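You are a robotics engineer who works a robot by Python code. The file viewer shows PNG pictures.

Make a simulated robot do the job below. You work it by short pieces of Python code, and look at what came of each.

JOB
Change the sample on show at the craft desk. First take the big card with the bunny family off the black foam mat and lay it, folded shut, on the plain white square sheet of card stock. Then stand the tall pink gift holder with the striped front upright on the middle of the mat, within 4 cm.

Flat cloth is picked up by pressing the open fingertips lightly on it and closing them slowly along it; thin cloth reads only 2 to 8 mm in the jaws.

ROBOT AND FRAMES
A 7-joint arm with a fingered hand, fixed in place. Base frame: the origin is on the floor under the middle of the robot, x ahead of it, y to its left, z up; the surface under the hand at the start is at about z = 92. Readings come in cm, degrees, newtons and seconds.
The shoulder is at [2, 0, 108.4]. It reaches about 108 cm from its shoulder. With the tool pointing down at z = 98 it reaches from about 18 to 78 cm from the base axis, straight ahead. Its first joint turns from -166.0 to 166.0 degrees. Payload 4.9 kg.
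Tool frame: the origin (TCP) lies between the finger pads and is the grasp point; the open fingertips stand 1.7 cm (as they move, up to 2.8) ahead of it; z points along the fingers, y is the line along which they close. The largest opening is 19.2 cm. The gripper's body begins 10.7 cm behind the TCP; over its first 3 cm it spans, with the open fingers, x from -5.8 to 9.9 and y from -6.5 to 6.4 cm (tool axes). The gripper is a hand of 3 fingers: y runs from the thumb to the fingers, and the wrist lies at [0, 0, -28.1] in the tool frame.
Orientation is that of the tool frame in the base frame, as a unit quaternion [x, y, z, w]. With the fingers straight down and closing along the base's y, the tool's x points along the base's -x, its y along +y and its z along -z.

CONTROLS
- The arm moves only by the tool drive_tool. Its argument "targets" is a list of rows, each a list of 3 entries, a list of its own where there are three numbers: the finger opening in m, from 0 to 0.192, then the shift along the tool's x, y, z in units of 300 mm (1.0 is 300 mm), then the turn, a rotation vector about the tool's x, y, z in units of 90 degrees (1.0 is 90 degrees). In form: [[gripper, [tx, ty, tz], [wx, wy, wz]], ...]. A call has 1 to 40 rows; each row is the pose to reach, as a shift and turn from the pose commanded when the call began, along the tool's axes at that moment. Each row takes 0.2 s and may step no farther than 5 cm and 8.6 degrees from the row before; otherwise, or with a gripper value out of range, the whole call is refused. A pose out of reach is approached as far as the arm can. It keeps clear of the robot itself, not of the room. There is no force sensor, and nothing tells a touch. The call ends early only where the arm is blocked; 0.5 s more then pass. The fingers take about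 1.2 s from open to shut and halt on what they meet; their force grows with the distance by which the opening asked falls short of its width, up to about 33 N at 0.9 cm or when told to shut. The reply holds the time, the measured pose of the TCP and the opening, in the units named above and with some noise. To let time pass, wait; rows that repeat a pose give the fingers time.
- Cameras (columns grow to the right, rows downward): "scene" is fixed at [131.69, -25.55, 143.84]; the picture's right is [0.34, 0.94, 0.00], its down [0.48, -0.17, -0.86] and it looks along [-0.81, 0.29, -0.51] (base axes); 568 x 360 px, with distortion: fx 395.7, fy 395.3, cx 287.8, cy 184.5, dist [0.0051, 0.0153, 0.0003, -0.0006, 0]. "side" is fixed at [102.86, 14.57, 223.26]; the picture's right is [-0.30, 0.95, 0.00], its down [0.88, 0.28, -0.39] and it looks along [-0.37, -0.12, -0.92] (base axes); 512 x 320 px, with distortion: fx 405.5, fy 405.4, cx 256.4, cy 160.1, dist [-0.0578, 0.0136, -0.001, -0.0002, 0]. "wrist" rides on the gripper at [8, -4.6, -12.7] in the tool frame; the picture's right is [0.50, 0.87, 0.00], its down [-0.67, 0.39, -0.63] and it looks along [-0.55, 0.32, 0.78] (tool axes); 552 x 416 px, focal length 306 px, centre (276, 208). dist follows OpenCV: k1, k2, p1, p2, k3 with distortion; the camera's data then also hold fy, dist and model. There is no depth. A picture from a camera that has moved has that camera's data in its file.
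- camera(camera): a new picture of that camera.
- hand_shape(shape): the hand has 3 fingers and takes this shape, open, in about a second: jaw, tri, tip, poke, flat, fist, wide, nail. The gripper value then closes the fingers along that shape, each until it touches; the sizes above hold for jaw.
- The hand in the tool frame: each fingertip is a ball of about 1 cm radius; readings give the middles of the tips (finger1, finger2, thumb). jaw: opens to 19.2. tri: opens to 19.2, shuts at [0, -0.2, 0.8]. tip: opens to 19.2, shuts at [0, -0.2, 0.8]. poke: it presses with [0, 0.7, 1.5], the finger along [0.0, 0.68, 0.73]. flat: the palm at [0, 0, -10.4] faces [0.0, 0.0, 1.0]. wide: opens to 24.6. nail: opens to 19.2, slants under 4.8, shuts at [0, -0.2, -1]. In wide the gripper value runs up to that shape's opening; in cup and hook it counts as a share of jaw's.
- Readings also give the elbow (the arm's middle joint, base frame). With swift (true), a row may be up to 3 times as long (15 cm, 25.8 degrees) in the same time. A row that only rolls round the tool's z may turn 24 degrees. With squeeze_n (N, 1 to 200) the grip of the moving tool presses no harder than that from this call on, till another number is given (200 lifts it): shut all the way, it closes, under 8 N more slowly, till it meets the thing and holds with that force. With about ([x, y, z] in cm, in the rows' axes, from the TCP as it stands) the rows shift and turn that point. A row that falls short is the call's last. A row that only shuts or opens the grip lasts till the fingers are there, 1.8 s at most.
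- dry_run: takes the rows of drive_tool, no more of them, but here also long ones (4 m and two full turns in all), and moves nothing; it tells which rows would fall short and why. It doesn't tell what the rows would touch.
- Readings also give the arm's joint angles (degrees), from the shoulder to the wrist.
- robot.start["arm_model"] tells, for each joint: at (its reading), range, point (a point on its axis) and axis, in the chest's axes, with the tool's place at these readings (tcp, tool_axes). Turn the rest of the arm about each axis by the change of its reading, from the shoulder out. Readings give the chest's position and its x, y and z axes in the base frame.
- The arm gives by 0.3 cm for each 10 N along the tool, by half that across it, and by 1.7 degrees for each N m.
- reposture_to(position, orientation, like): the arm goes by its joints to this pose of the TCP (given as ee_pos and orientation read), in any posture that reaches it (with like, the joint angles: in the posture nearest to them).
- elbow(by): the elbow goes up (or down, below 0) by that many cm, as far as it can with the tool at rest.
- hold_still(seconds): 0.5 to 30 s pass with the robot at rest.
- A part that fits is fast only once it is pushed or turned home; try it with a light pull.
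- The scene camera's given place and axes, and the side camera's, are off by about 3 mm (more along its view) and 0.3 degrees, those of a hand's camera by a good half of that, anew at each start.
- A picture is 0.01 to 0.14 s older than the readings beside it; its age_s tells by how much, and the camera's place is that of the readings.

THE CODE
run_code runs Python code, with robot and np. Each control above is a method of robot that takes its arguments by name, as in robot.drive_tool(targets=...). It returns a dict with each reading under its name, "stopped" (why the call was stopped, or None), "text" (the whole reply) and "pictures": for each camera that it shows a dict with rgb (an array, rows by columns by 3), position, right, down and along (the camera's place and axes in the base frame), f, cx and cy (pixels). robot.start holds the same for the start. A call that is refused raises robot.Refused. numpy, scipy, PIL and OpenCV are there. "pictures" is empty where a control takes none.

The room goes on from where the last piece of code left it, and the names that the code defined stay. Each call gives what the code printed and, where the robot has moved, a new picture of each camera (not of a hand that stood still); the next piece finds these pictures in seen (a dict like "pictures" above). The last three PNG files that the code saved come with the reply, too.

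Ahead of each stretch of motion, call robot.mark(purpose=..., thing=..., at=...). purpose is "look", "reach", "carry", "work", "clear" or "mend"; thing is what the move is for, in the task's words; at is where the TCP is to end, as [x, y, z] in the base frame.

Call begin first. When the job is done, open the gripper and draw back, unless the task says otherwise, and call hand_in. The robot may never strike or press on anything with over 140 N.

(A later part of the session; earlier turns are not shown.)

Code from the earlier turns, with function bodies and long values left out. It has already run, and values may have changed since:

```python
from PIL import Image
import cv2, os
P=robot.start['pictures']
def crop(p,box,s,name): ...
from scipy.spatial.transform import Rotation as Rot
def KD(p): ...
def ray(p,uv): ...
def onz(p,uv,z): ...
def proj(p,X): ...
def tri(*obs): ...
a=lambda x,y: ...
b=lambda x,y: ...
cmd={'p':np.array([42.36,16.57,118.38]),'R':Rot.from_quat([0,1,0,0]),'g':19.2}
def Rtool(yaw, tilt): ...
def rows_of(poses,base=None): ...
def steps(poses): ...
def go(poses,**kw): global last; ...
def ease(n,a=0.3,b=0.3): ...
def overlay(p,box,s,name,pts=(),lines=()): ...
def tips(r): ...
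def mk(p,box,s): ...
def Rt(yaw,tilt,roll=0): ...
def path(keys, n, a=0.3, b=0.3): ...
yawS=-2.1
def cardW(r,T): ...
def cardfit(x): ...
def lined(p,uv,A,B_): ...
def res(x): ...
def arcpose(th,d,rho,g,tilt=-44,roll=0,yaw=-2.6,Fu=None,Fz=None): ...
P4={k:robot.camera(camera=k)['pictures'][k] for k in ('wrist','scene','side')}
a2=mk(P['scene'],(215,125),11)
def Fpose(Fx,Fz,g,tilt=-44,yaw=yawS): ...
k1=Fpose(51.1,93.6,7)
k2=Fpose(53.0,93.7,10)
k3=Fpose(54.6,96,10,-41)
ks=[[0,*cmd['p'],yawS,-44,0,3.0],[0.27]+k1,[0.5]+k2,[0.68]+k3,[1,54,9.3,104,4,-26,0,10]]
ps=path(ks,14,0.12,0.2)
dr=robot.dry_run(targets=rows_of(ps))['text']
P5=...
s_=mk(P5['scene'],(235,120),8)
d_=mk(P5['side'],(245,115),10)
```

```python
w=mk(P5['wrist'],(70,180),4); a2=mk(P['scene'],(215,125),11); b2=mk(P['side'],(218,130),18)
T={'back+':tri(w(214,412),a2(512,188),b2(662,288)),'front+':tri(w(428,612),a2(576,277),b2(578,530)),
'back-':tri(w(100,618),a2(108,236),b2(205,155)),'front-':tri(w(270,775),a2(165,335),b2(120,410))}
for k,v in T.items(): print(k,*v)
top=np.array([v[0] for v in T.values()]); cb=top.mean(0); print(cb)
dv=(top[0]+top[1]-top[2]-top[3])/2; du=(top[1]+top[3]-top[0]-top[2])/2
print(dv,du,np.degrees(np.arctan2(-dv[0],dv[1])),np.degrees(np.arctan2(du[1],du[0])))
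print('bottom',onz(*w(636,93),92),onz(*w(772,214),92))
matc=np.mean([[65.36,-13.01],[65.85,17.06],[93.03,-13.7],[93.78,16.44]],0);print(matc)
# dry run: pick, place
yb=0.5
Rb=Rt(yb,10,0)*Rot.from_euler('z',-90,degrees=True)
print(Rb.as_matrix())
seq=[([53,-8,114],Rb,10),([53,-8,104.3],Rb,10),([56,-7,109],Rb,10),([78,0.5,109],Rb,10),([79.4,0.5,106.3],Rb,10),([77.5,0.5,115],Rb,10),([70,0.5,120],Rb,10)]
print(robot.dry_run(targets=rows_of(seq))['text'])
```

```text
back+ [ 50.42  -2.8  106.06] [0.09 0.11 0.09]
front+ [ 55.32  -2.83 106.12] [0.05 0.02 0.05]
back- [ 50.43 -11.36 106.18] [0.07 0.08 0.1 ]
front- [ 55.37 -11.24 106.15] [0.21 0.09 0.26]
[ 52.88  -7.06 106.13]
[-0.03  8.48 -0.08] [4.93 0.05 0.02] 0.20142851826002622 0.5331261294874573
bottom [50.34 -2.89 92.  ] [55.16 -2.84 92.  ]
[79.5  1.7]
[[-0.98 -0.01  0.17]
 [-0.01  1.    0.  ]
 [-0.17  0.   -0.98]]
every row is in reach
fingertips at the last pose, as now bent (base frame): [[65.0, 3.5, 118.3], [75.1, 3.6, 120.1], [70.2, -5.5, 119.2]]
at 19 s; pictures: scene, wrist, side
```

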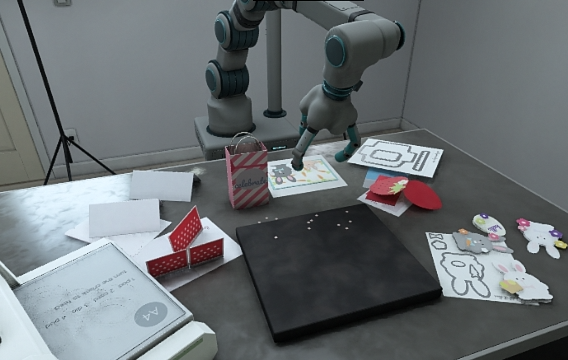

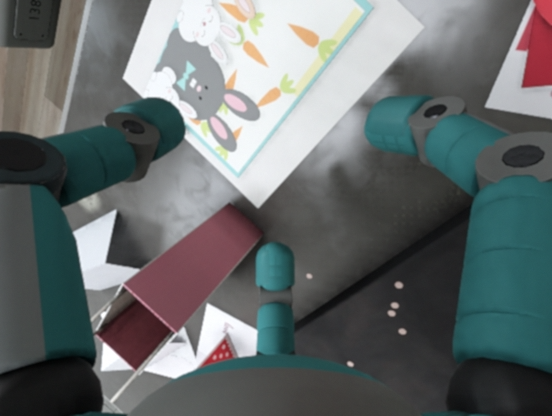

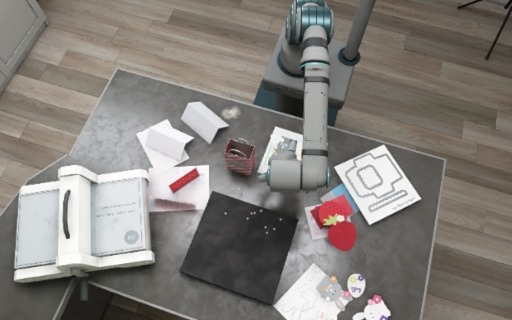

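```python
def fingerpts(g):
    r_=1+g/2; prof=[(4.8,-11),(4.6+0.45*r_,-4.7),(r_+1.4,-0.9),(r_,0.8)]
    o=[]
    for ang in (30,150,270):
        for (r0,z0),(r1,z1) in zip(prof,prof[1:]):
            for t in np.linspace(0,1,5):
                rr=r0+(r1-r0)*t; o.append([rr*np.cos(np.radians(ang)),rr*np.sin(np.radians(ang)),z0+(z1-z0)*t])
    return np.array(o)
def bagclear(p,R,g,c=(52.85,-7.06),z0=92):
    X=R.apply(fingerpts(g))+p
    d=np.maximum(np.abs(X-np.array([c[0],c[1],z0+9.1]))-np.array([2.5,4.25,9.1]),0)
    return np.linalg.norm(d,axis=1).min()-1.2
pg=np.array([52.71,-8.28,104.2])
ks=[[0,*cmd['p'],4,-26,0,10],[0.2,53.8,7.6,111,3,-15,-20,10],[0.42,53,1.5,115.3,2,-1,-54,10],[0.64,52.3,-6.6,114.8,0.6,9,-85,10],[0.76,52.3,-8.2,111.5,0.4,10,-90,10],[1,*pg,0.4,10,-90,10]]
ps=path(ks,23,0.15,0.25)
for p,R,g in ps: print(p,round(bagclear(p,R,g),1))
dr=robot.dry_run(targets=rows_of(ps))['text'];print(dr,steps(ps))
if dr.startswith('every') and steps(ps)[1]<8.5 and min(bagclear(*q) for q in ps)>0.9:
    robot.mark(purpose='reach',thing='tall pink gift holder',at=[float(x) for x in pg])
    r=go(ps); print(tips(r))
```

```text
[ 54.     9.29 104.49] 5.5
[ 53.99   9.19 105.8 ] 5.7
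[ 53.95   8.87 107.55] 5.9
[ 53.89   8.34 109.29] 6.0
[ 53.81   7.71 110.77] 6.1
[ 53.7    6.87 112.1 ] 6.1
[ 53.52   5.57 113.43] 4.9
[ 53.31   4.   114.54] 3.8
[ 53.09   2.32 115.21] 3.3
[ 52.91   0.62 115.29] 3.1
[ 52.69  -1.46 115.24] 2.9
[ 52.49  -3.63 115.13] 2.8
[ 52.34  -5.52 114.97] 2.7
[ 52.3   -6.77 114.73] 2.7
[ 52.3   -7.67 113.52] 2.2
[ 52.3   -8.18 111.78] 1.6
[ 52.32  -8.23 110.29] 1.0
[ 52.37  -8.25 108.8 ] 1.1
[ 52.46  -8.27 107.35] 1.1
[ 52.55  -8.28 106.07] 1.2
[ 52.64  -8.28 105.06] 1.3
[ 52.69  -8.28 104.42] 1.2
[ 52.71  -8.28 104.2 ] 1.1
every row is in reach
fingertips at the last pose, as now bent (base frame): [[47.7, -5.3, 102.5], [57.8, -5.2, 104.3], [52.9, -14.3, 103.4]] (np.float64(2.184938861779396), np.float64(8.855084588359569))
at 19 s; pictures: scene, wrist, side
```

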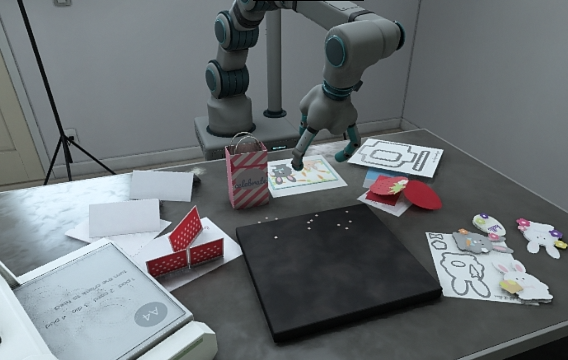

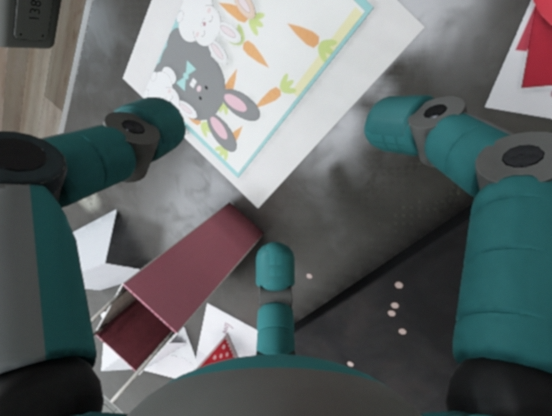

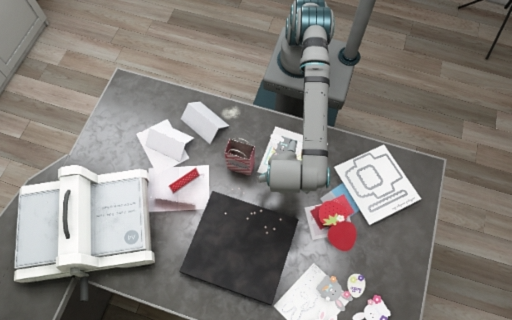

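```python
ks=[[0,*cmd['p'],4,-26,0,10],[0.2,53.8,7.6,111,3,-15,-22,10],[0.42,53.1,1.5,115.3,2,-1,-54,10.5],[0.64,52.7,-6.6,114.8,0.6,9,-84,10.6],[0.76,52.7,-8.2,111.5,0.4,10,-90,10.6],[1,*pg,0.4,10,-90,10]]
ps=path(ks,24,0.15,0.25)
print([round(bagclear(*q),1) for q in ps])
dr=robot.dry_run(targets=rows_of(ps))['text'];print(dr,steps(ps))
if dr.startswith('every') and steps(ps)[1]<8.5 and min(bagclear(*q) for q in ps)>0.9:
    robot.mark(purpose='reach',thing='tall pink gift holder',at=[float(x) for x in pg])
    r=go(ps); print(tips(r))
    P6={k:robot.camera(camera=k)['pictures'][k] for k in ('wrist','scene','side')}
    overlay(P6['scene'],(205,90,300,220),7,'b.png',tips(last),[])
```

```text
[np.float64(5.5), np.float64(5.7), np.float64(6.0), np.float64(6.2), np.float64(6.3), np.float64(6.3), np.float64(5.1), np.float64(4.0), np.float64(3.4), np.float64(3.2), np.float64(3.0), np.float64(2.8), np.float64(2.7), np.float64(2.7), np.float64(2.5), np.float64(1.8), np.float64(1.7), np.float64(1.6), np.float64(1.6), np.float64(1.5), np.float64(1.5), np.float64(1.4), np.float64(1.2), np.float64(1.1)]
every row is in reach
fingertips at the last pose, as now bent (base frame): [[47.7, -5.3, 102.5], [57.8, -5.2, 104.3], [52.9, -14.3, 103.4]] (np.float64(2.0882018050582953), np.float64(7.863847463889139))
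time_s: 23.6
ee_pos: [52.7, -8.19, 104.02]
orientation: [-0.005, 0.996, 0.001, 0.087]
gripper_width: 10.06
shape: jaw
fingertips: [[5.07, 2.98, 0.75], [-5.24, 3.04, 0.8], [0.01, -6.01, 0.81]]
joint angles: [1.8, -7.5, 19.5, 98.9, 0.5, 59.1, -92.6]
elbow: [7.33, -0.39, 143.06]
joints allow a turn about the tool's z of: [260.0, -80.0]
chest position: [0.05, -0.05, 108.29]
chest axes: [[1.0, -0.0002, 0.0], [0.0002, 1.0, 0.0], [0.0, 0.0, 1.0]]
cmd [ 52.71  -8.28 104.2 ] err [-0.01  0.09 -0.18] 0.19 stopped None
[[ 47.81  -5.26 102.41]
 [ 57.97  -5.1  104.14]
 [ 52.89 -14.2  103.21]]
at 24 s; pictures: scene, wrist, side, b.png
```

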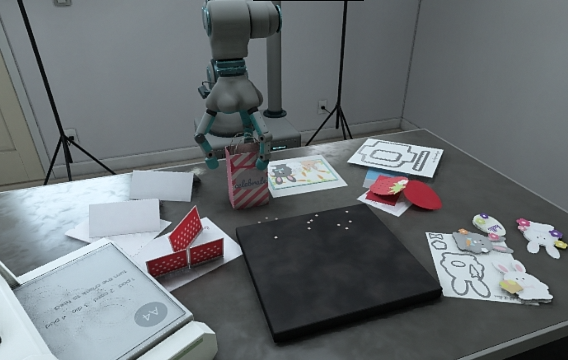

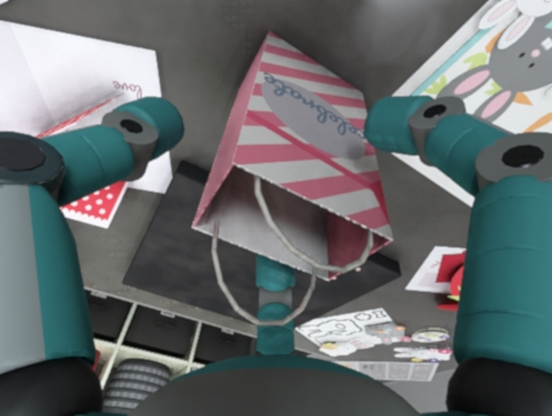

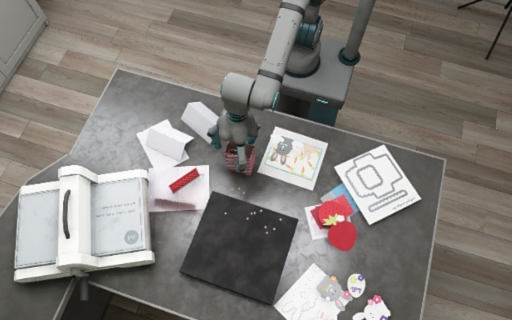

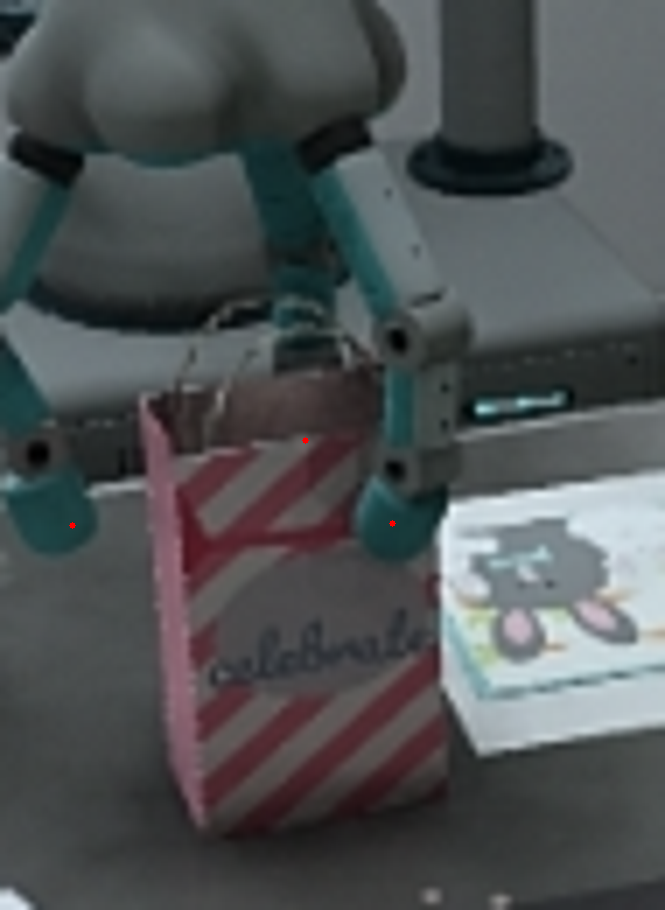

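```python
Wp=P6['wrist']
cs=np.array([onz(Wp,uv,106.13) for uv in [(233,163),(192,227),(330,281),(393,239)]]); print(cs,cs.mean(0),onz(Wp,(270,31),92))
if np.linalg.norm(cs.mean(0)[:2]-[52.85,-7.06])<0.45:
    r=go([(cmd['p'],cmd['R'],4.4)]*2,squeeze_n=5); print(tips(r))
    P7={k:robot.camera(camera=k)['pictures'][k] for k in ('wrist','scene','side')}
    overlay(P7['scene'],(205,90,300,220),7,'b.png',tips(last),[[(55.3,-11.3,92),(55.3,-2.8,92),(55.3,-2.8,106.1),(55.3,-11.3,106.1),(55.3,-11.3,92)]])
```

```text
[[ 50.68 -11.35 106.13]
 [ 55.67 -11.39 106.13]
 [ 55.66  -2.79 106.13]
 [ 50.59  -2.94 106.13]] [ 53.15  -7.12 106.13] [ 50.49 -11.41  92.  ]
time_s: 25.2
ee_pos: [52.69, -8.19, 104.03]
orientation: [-0.005, 0.996, 0.001, 0.087]
gripper_width: 5.69
shape: jaw
fingertips: [[3.23, 1.93, 0.72], [-3.35, 1.98, 0.7], [0.03, -3.72, 0.61]]
joint angles: [1.8, -7.5, 19.4, 98.9, 0.5, 59.1, -92.6]
elbow: [7.33, -0.39, 143.06]
joints allow a turn about the tool's z of: [260.0, -80.0]
chest position: [0.05, -0.05, 108.29]
chest axes: [[1.0, -0.0002, 0.0], [0.0002, 1.0, 0.0], [0.0, 0.0, 1.0]]
cmd [ 52.71  -8.28 104.2 ] err [-0.02  0.09 -0.17] 0.19 stopped None
[[ 49.61  -6.29 102.76]
 [ 56.09  -6.18 103.92]
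 [ 52.8  -11.91 103.42]]
at 25 s; pictures: scene, wrist, side, b.png
```

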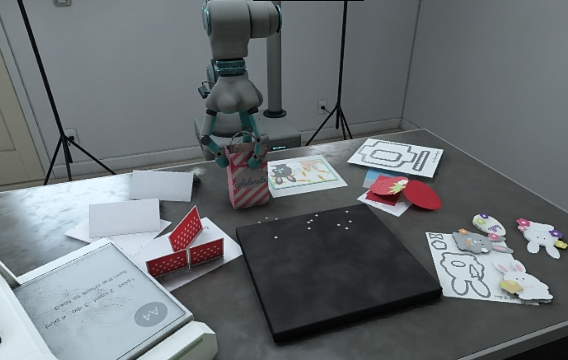

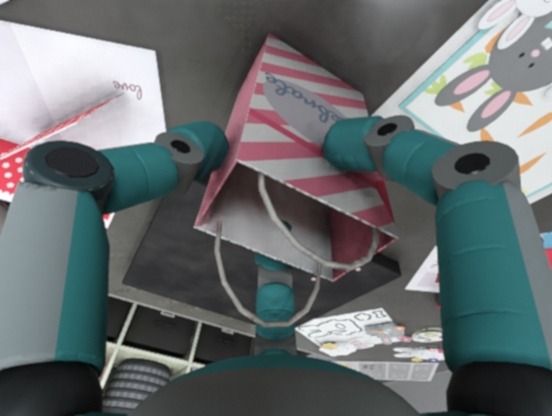

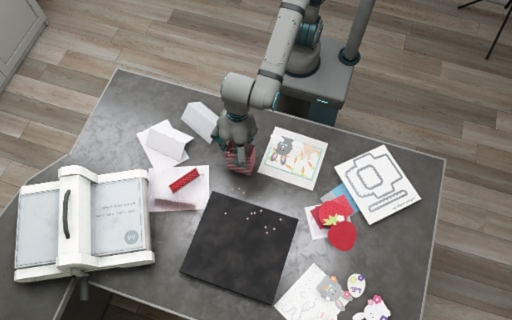

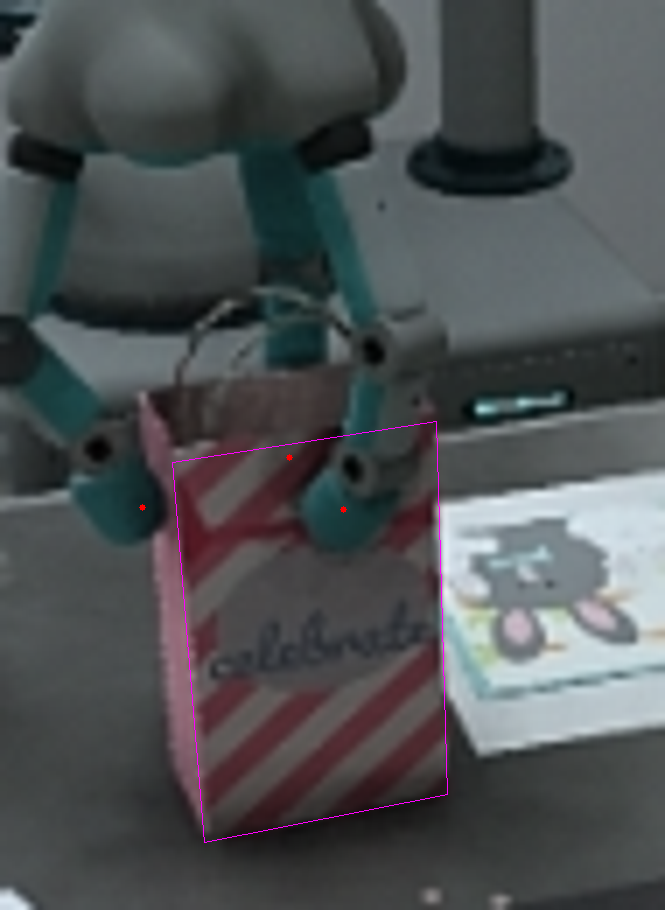

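```python
pp=np.array([79.35,0.5,107.3])
ks=[[0,*cmd['p'],0.4,10,-90,4.4],[0.14,53.3,-8.1,108,0.4,10,-90,4.4],[0.4,61.5,-5.4,110,0,10,-90,4.4],[0.8,76,-0.6,109.3,-0.8,10,-90,4.4],[1,*pp,-1,10,-90,4.4]]
ps=path(ks,18,0.25,0.3)
dr=robot.dry_run(targets=rows_of(ps))['text'];print(dr,steps(ps))
if dr.startswith('every'):
    robot.mark(purpose='carry',thing='tall pink gift holder',at=[79.35,0.5,106.1])
    r=go(ps); print(tips(r))
    P8={k:robot.camera(camera=k)['pictures'][k] for k in ('wrist','scene','side')}
    c0=np.array(r['ee_pos'])+np.array([0.16,1.2,-12.03]); 
    Rz=Rot.from_euler('z',-1,degrees=True)
    bx=lambda i,j,k:c0+Rz.apply([2.45*i,4.25*j,14.1*k])
    Lb=[[bx(1,-1,0),bx(1,1,0),bx(1,1,1),bx(1,-1,1),bx(1,-1,0),bx(-1,-1,0),bx(-1,-1,1),bx(1,-1,1)],[bx(-1,-1,0),bx(-1,1,0),bx(-1,1,1),bx(-1,-1,1)]]
    print(c0)
    overlay(P8['scene'],(260,140,390,290),7,'b.png',tips(last),Lb)
    overlay(P8['wrist'],(150,0,450,340),3,'a.png',tips(last),Lb)
```

```text
every row is in reach
fingertips at the last pose, as now bent (base frame): [[76.2, 2.5, 106.0], [82.7, 2.3, 107.2], [79.4, -3.2, 106.6]] (np.float64(2.9998404399350704), np.float64(0.15593121892260764))
time_s: 29.2
ee_pos: [79.27, 0.51, 107.23]
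orientation: [0.009, 0.996, -0.002, 0.086]
gripper_width: 5.69
shape: jaw
fingertips: [[3.23, 1.93, 0.72], [-3.26, 1.87, 0.85], [0.0, -3.63, 0.72]]
joint angles: [-5.9, 50.2, 1.1, 35.0, -1.2, 83.9, -83.0]
elbow: [32.2, 2.78, 128.35]
joints allow a turn about the tool's z of: [250.0, -90.0]
chest position: [0.06, -0.05, 108.29]
chest axes: [[1.0, -0.0002, -0.0001], [0.0002, 1.0, 0.0], [0.0001, 0.0, 1.0]]
cmd [ 79.35   0.5  107.3 ] err [-0.08  0.01 -0.07] 0.2 stopped None
[[ 76.25   2.49 105.96]
 [ 82.66   2.32 106.95]
 [ 79.33  -3.12 106.53]]
[79.43  1.71 95.2 ]
at 29 s; pictures: scene, wrist, side, b.png, a.png
```

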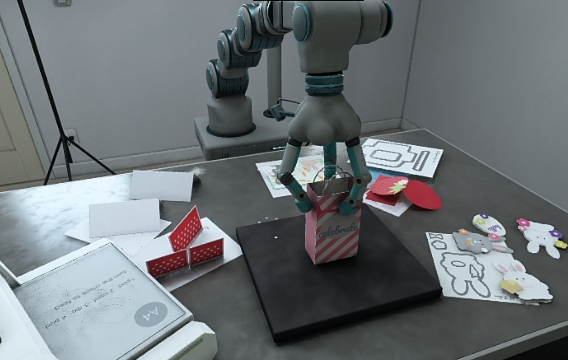

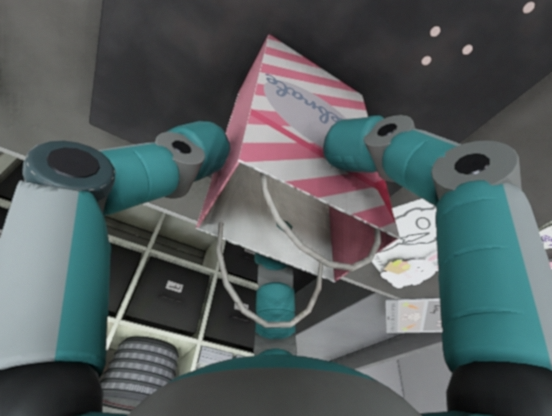

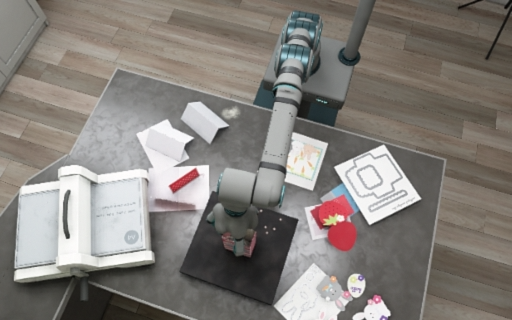

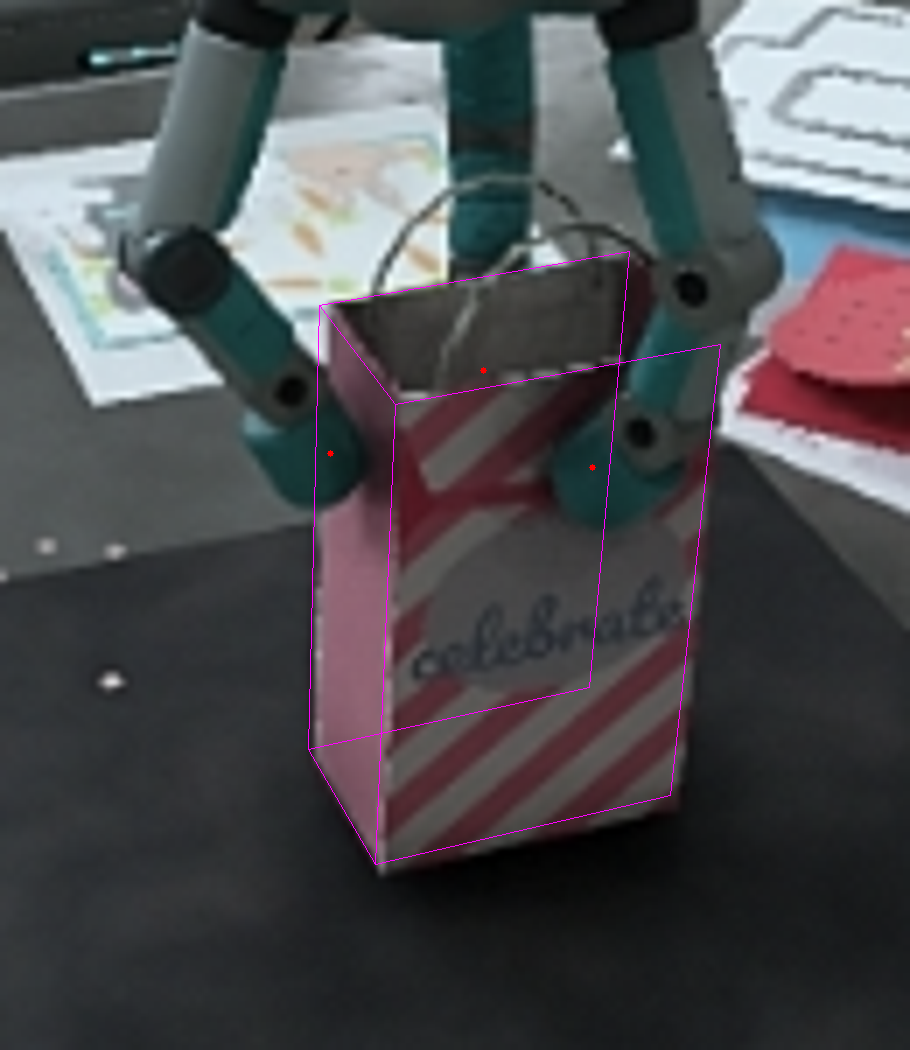

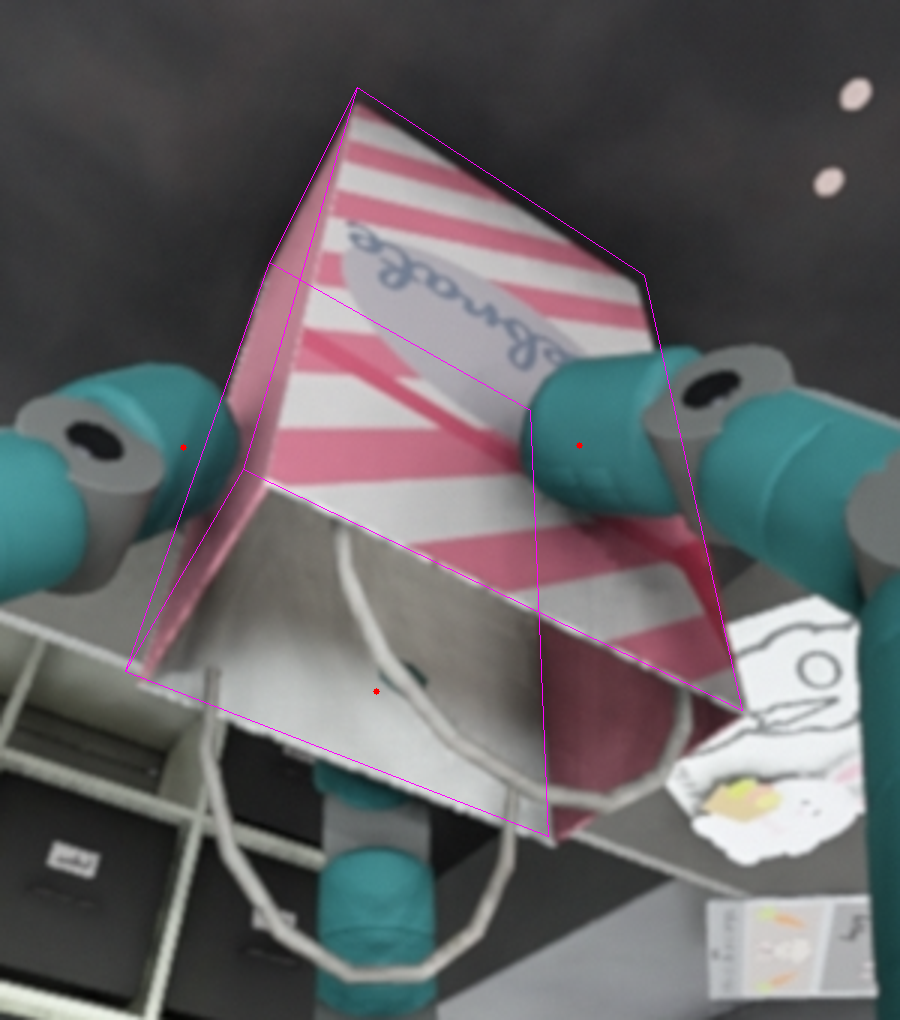

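```python
pd=np.array([79.35,0.5,106.05])
down=path([[0,*cmd['p'],-1,10,-90,4.4],[1,*pd,-1,10,-90,4.4]],4,0.3,0.5)
base2={'p':pd,'R':down[-1][1]}
opn=[(pd,down[-1][1],8.0),(pd,down[-1][1],11.5)]
ks=[[0,*pd,-1,10,-90,11.5],[0.25,79.2,0.5,111,-1,12,-90,11.5],[0.52,78.2,0.5,117.5,-1,17,-90,11.5],[0.75,73,1.5,121,-1,15,-90,11.5],[1,65,3,122,-1,10,-90,11.5]]
up=path(ks,14,0.25,0.3)
print([float(round(bagclear(*q,c=(79.5,1.8),z0=94),1)) for q in up])
dr=robot.dry_run(targets=rows_of(down+opn+up))['text'];print(dr)
if dr.startswith('every') and min(bagclear(*q,c=(79.5,1.8),z0=94) for q in up)>1:
    robot.mark(purpose='carry',thing='tall pink gift holder',at=[float(x) for x in pd])
    r=go(down)
    robot.mark(purpose='clear',thing='tall pink gift holder',at=[65,3,122])
    r=go(opn+up)
    P9={k:robot.camera(camera=k)['pictures'][k] for k in ('wrist','scene','side')}
    crop(P9['scene'],(200,120,460,350),4,'a.png')
    crop(P9['side'],(165,115,345,310),5,'b.png')
```

```text
[1.4, 2.0, 2.0, 1.9, 2.1, 2.5, 3.7, 5.7, 7.2, 8.5, 8.9, 9.6, 10.2, 10.5]
every row is in reach
fingertips at the last pose, as now bent (base frame): [[61.9, 5.0, 120.7], [68.4, 4.8, 121.8], [65.1, -0.6, 121.3]]
time_s: 30.3
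ee_pos: [79.35, 0.42, 106.39]
orientation: [0.009, 0.996, 0.0, 0.087]
gripper_width: 5.71
shape: jaw
fingertips: [[3.23, 1.93, 0.72], [-3.28, 1.96, 0.66], [0.0, -3.63, 0.72]]
joint angles: [-5.8, 48.7, 2.4, 37.2, -1.2, 81.8, -83.0]
elbow: [32.14, 3.4, 128.51]
joints allow a turn about the tool's z of: [250.0, -90.0]
chest position: [0.05, -0.05, 108.29]
chest axes: [[1.0, -0.0002, 0.0], [0.0002, 1.0, 0.0], [0.0, 0.0, 1.0]]
cmd [ 79.35   0.5  106.05] err [ 0.   -0.08  0.34] 0.1 stopped None
time_s: 35.2
ee_pos: [64.99, 3.07, 122.11]
orientation: [0.011, 0.996, 0.002, 0.09]
gripper_width: 11.38
shape: jaw
fingertips: [[5.87, 3.42, 0.79], [-5.79, 3.25, 0.72], [-0.03, -6.69, 0.8]]
joint angles: [-9.8, 17.9, 5.1, 60.2, -1.8, 86.7, -79.0]
elbow: [17.95, 2.89, 140.98]
joints allow a turn about the tool's z of: [250.0, -90.0]
chest position: [0.06, -0.05, 108.29]
chest axes: [[1.0, -0.0002, -0.0001], [0.0002, 1.0, 0.0], [0.0001, 0.0, 1.0]]
cmd [ 65.   3. 122.] err [-0.01  0.07  0.11] 0.53 stopped None
at 35 s; pictures: scene, wrist, side, a.png, b.png
```

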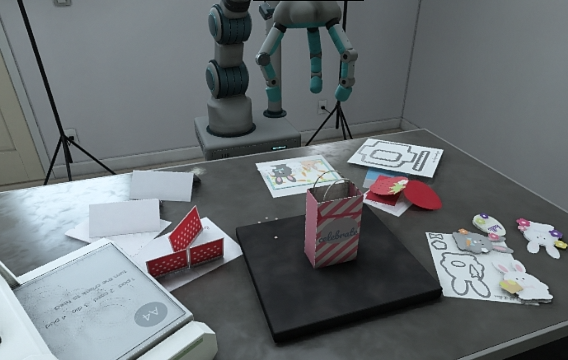

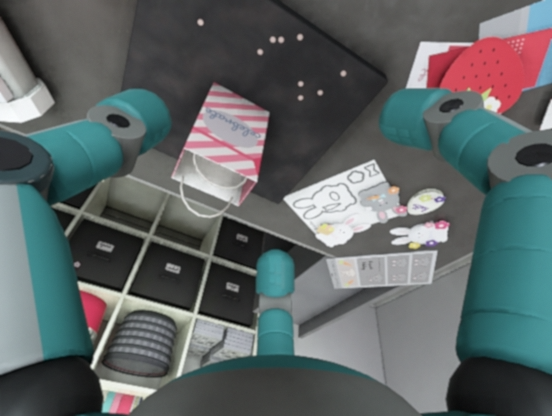

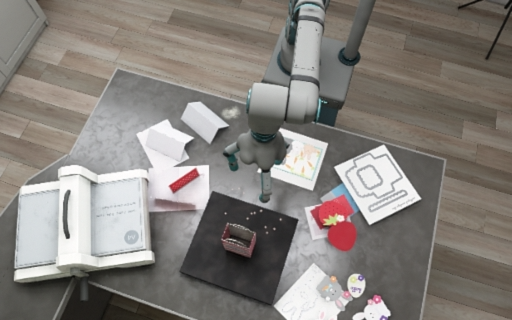

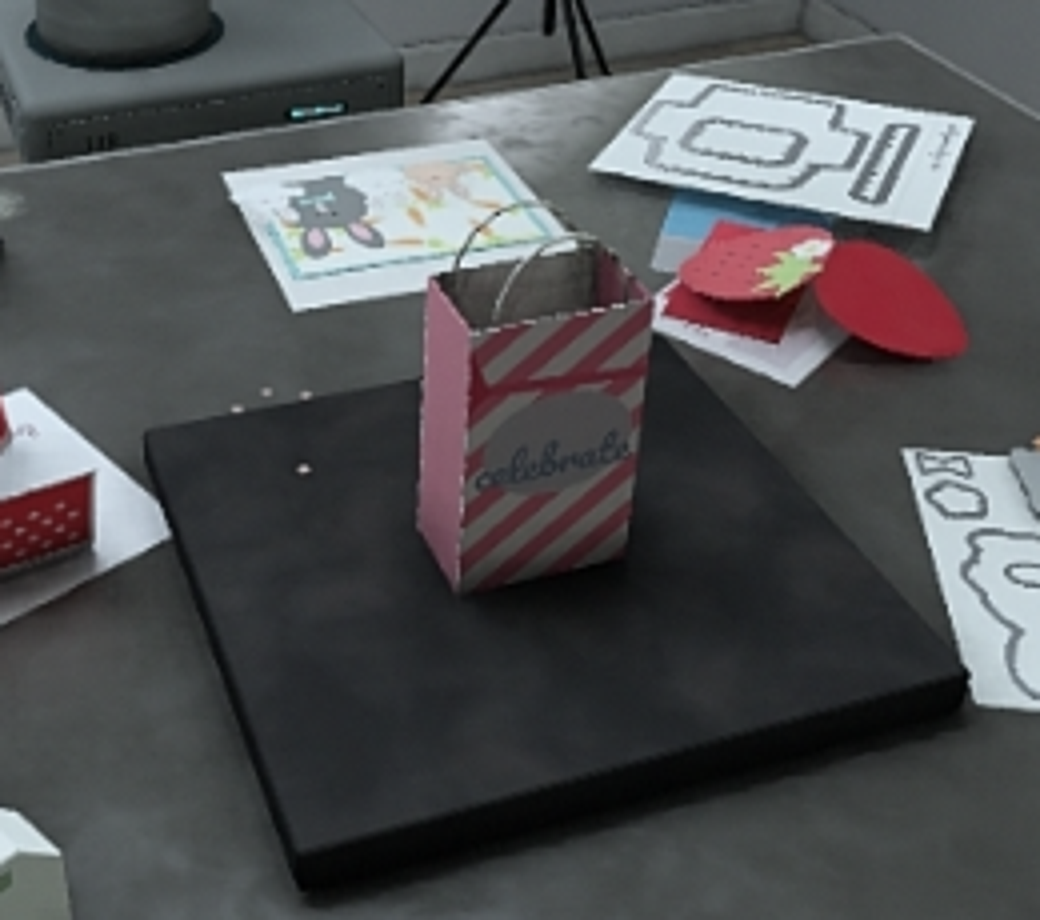

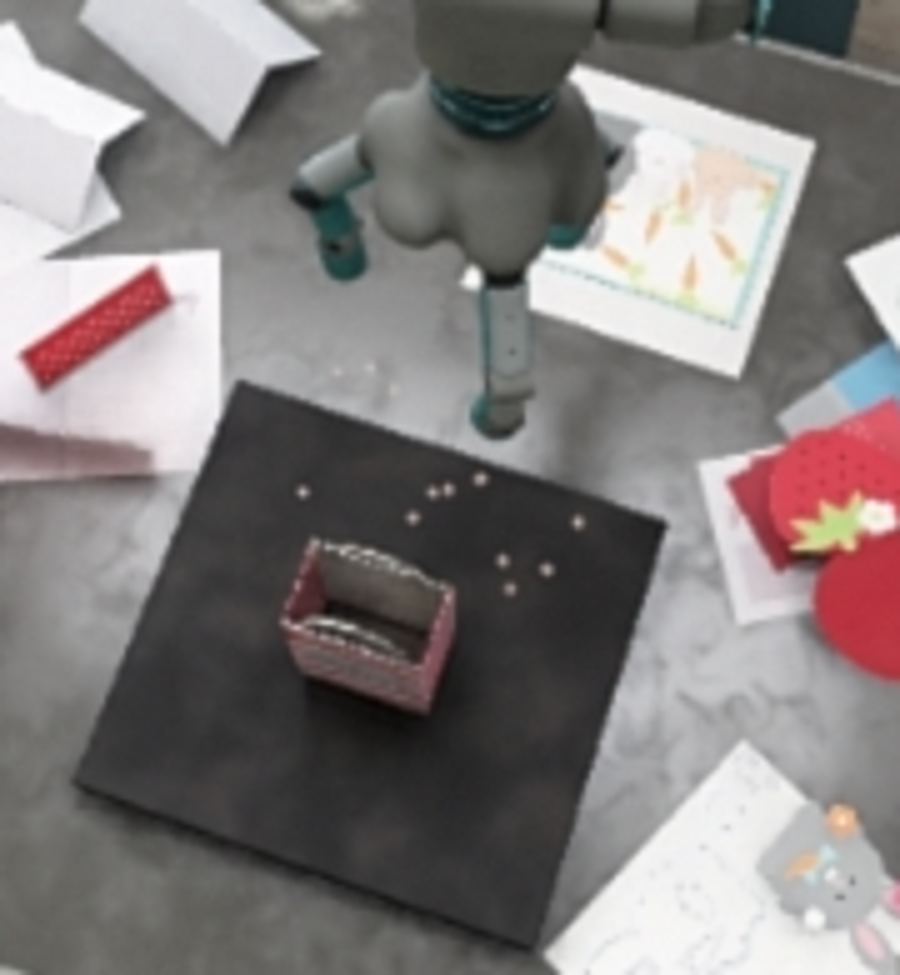

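```python
s_=mk(P9['scene'],(200,120),4); d_=mk(P9['side'],(165,115),5)
t=np.array([tri(s_(*u),d_(*v))[0] for u,v in [((430,278),(315,540)),((608,251),(456,588)),((653,298),(423,667)),((471,334),(283,625))]])
print(t,t.mean(0),'off mat middle',np.linalg.norm(t.mean(0)[:2]-matc))
print('bottom front',tri(s_(460,594),d_(303,675)),tri(s_(624,557),d_(429,713)))
o=[]
for k in ('scene','side'):
    A=cv2.GaussianBlur(P[k]['rgb'].astype(np.float32),(3,3),0);Bm=cv2.GaussianBlur(P9[k]['rgb'].astype(np.float32),(3,3),0)
    Bm*=np.median(A/(Bm+1e-3))
    Image.fromarray(np.clip(np.abs(A-Bm)*4,0,255).astype(np.uint8)).resize((A.shape[1]*2,A.shape[0]*2)).save(k+'_diff.png')
crop(P9['scene'],(245,145,360,205),9,'c.png')
```

```text
[[ 77.32  -2.32 108.29]
 [ 77.46   6.3  108.03]
 [ 82.4    5.88 108.47]
 [ 82.53  -2.51 108.57]] [ 79.93   1.84 108.34] off mat middle 0.44539762820068446
bottom front (array([82.61, -2.4 , 94.52]), array([0.21, 0.21])) (array([82.42,  5.99, 94.1 ]), array([0.12, 0.12]))
at 35 s; pictures: scene_diff.png, side_diff.png, c.png
```

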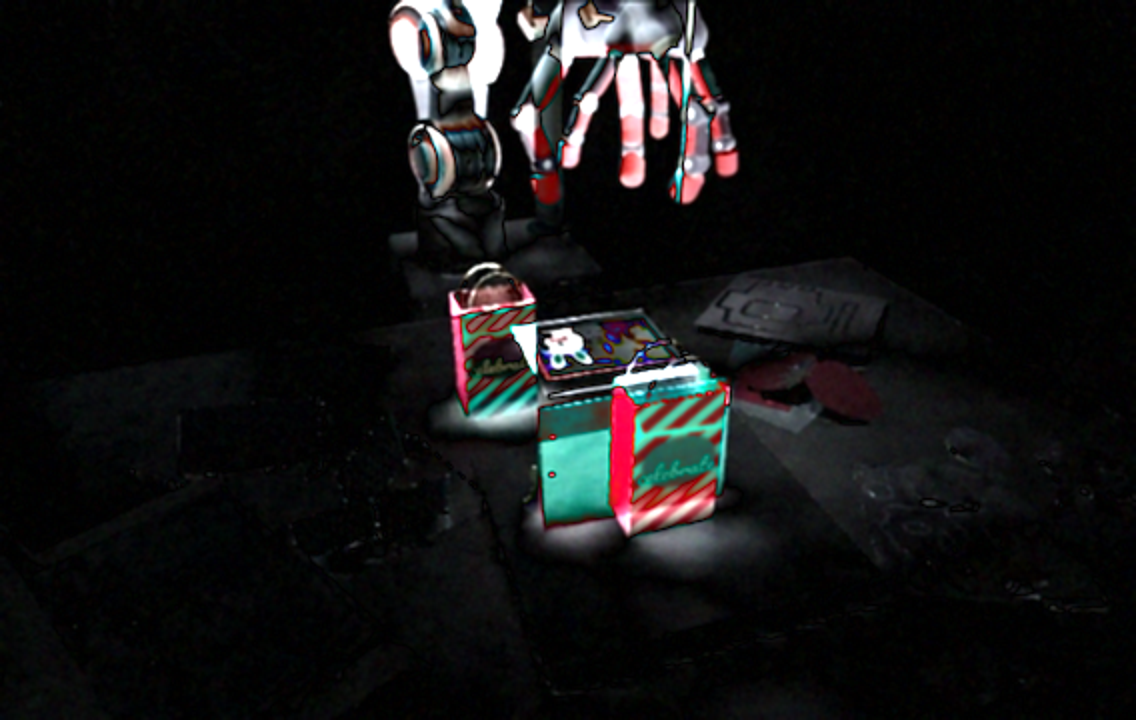

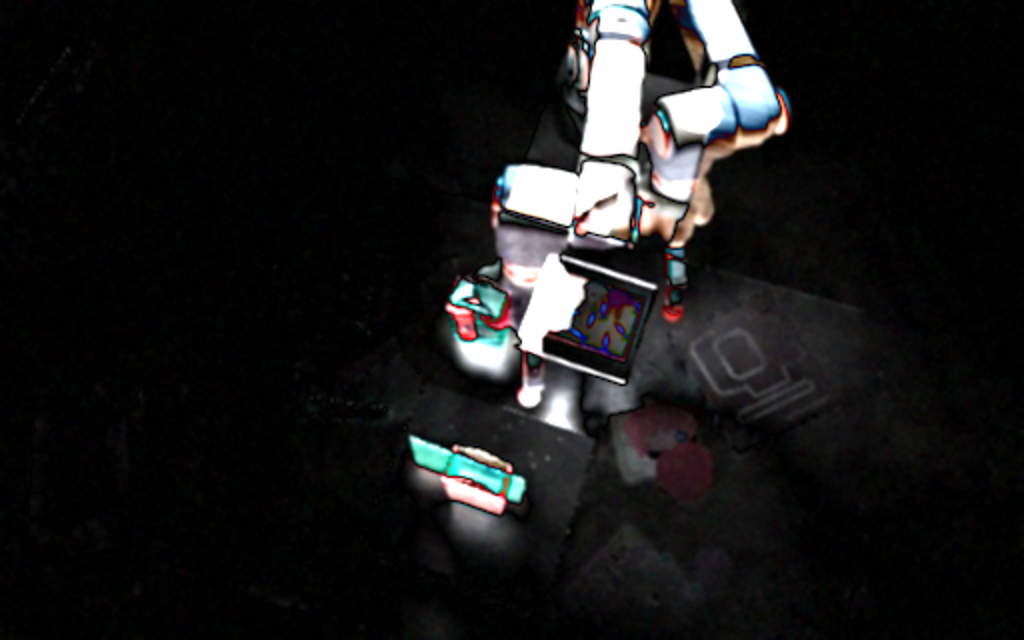

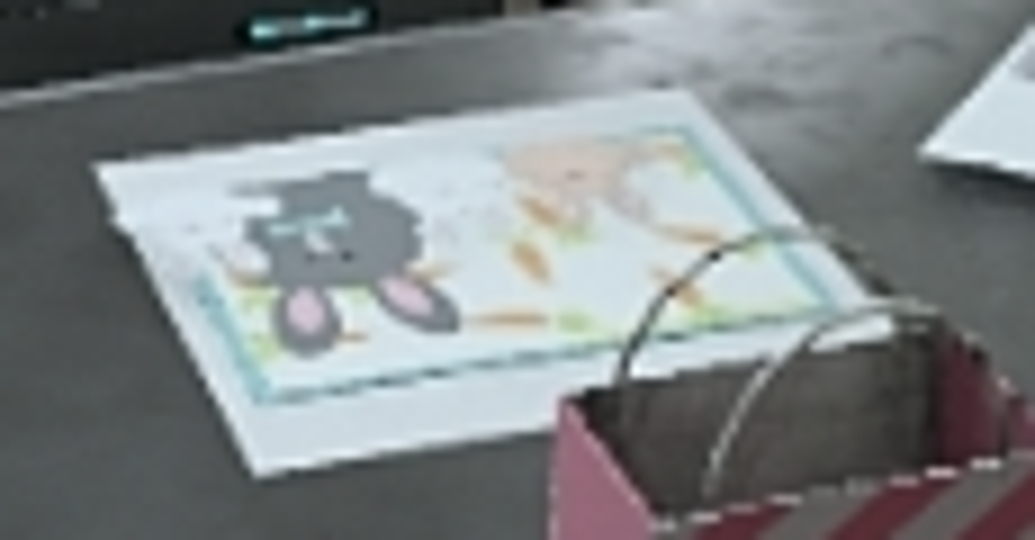

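Request:
hand_in()

```text
Handed in.
```

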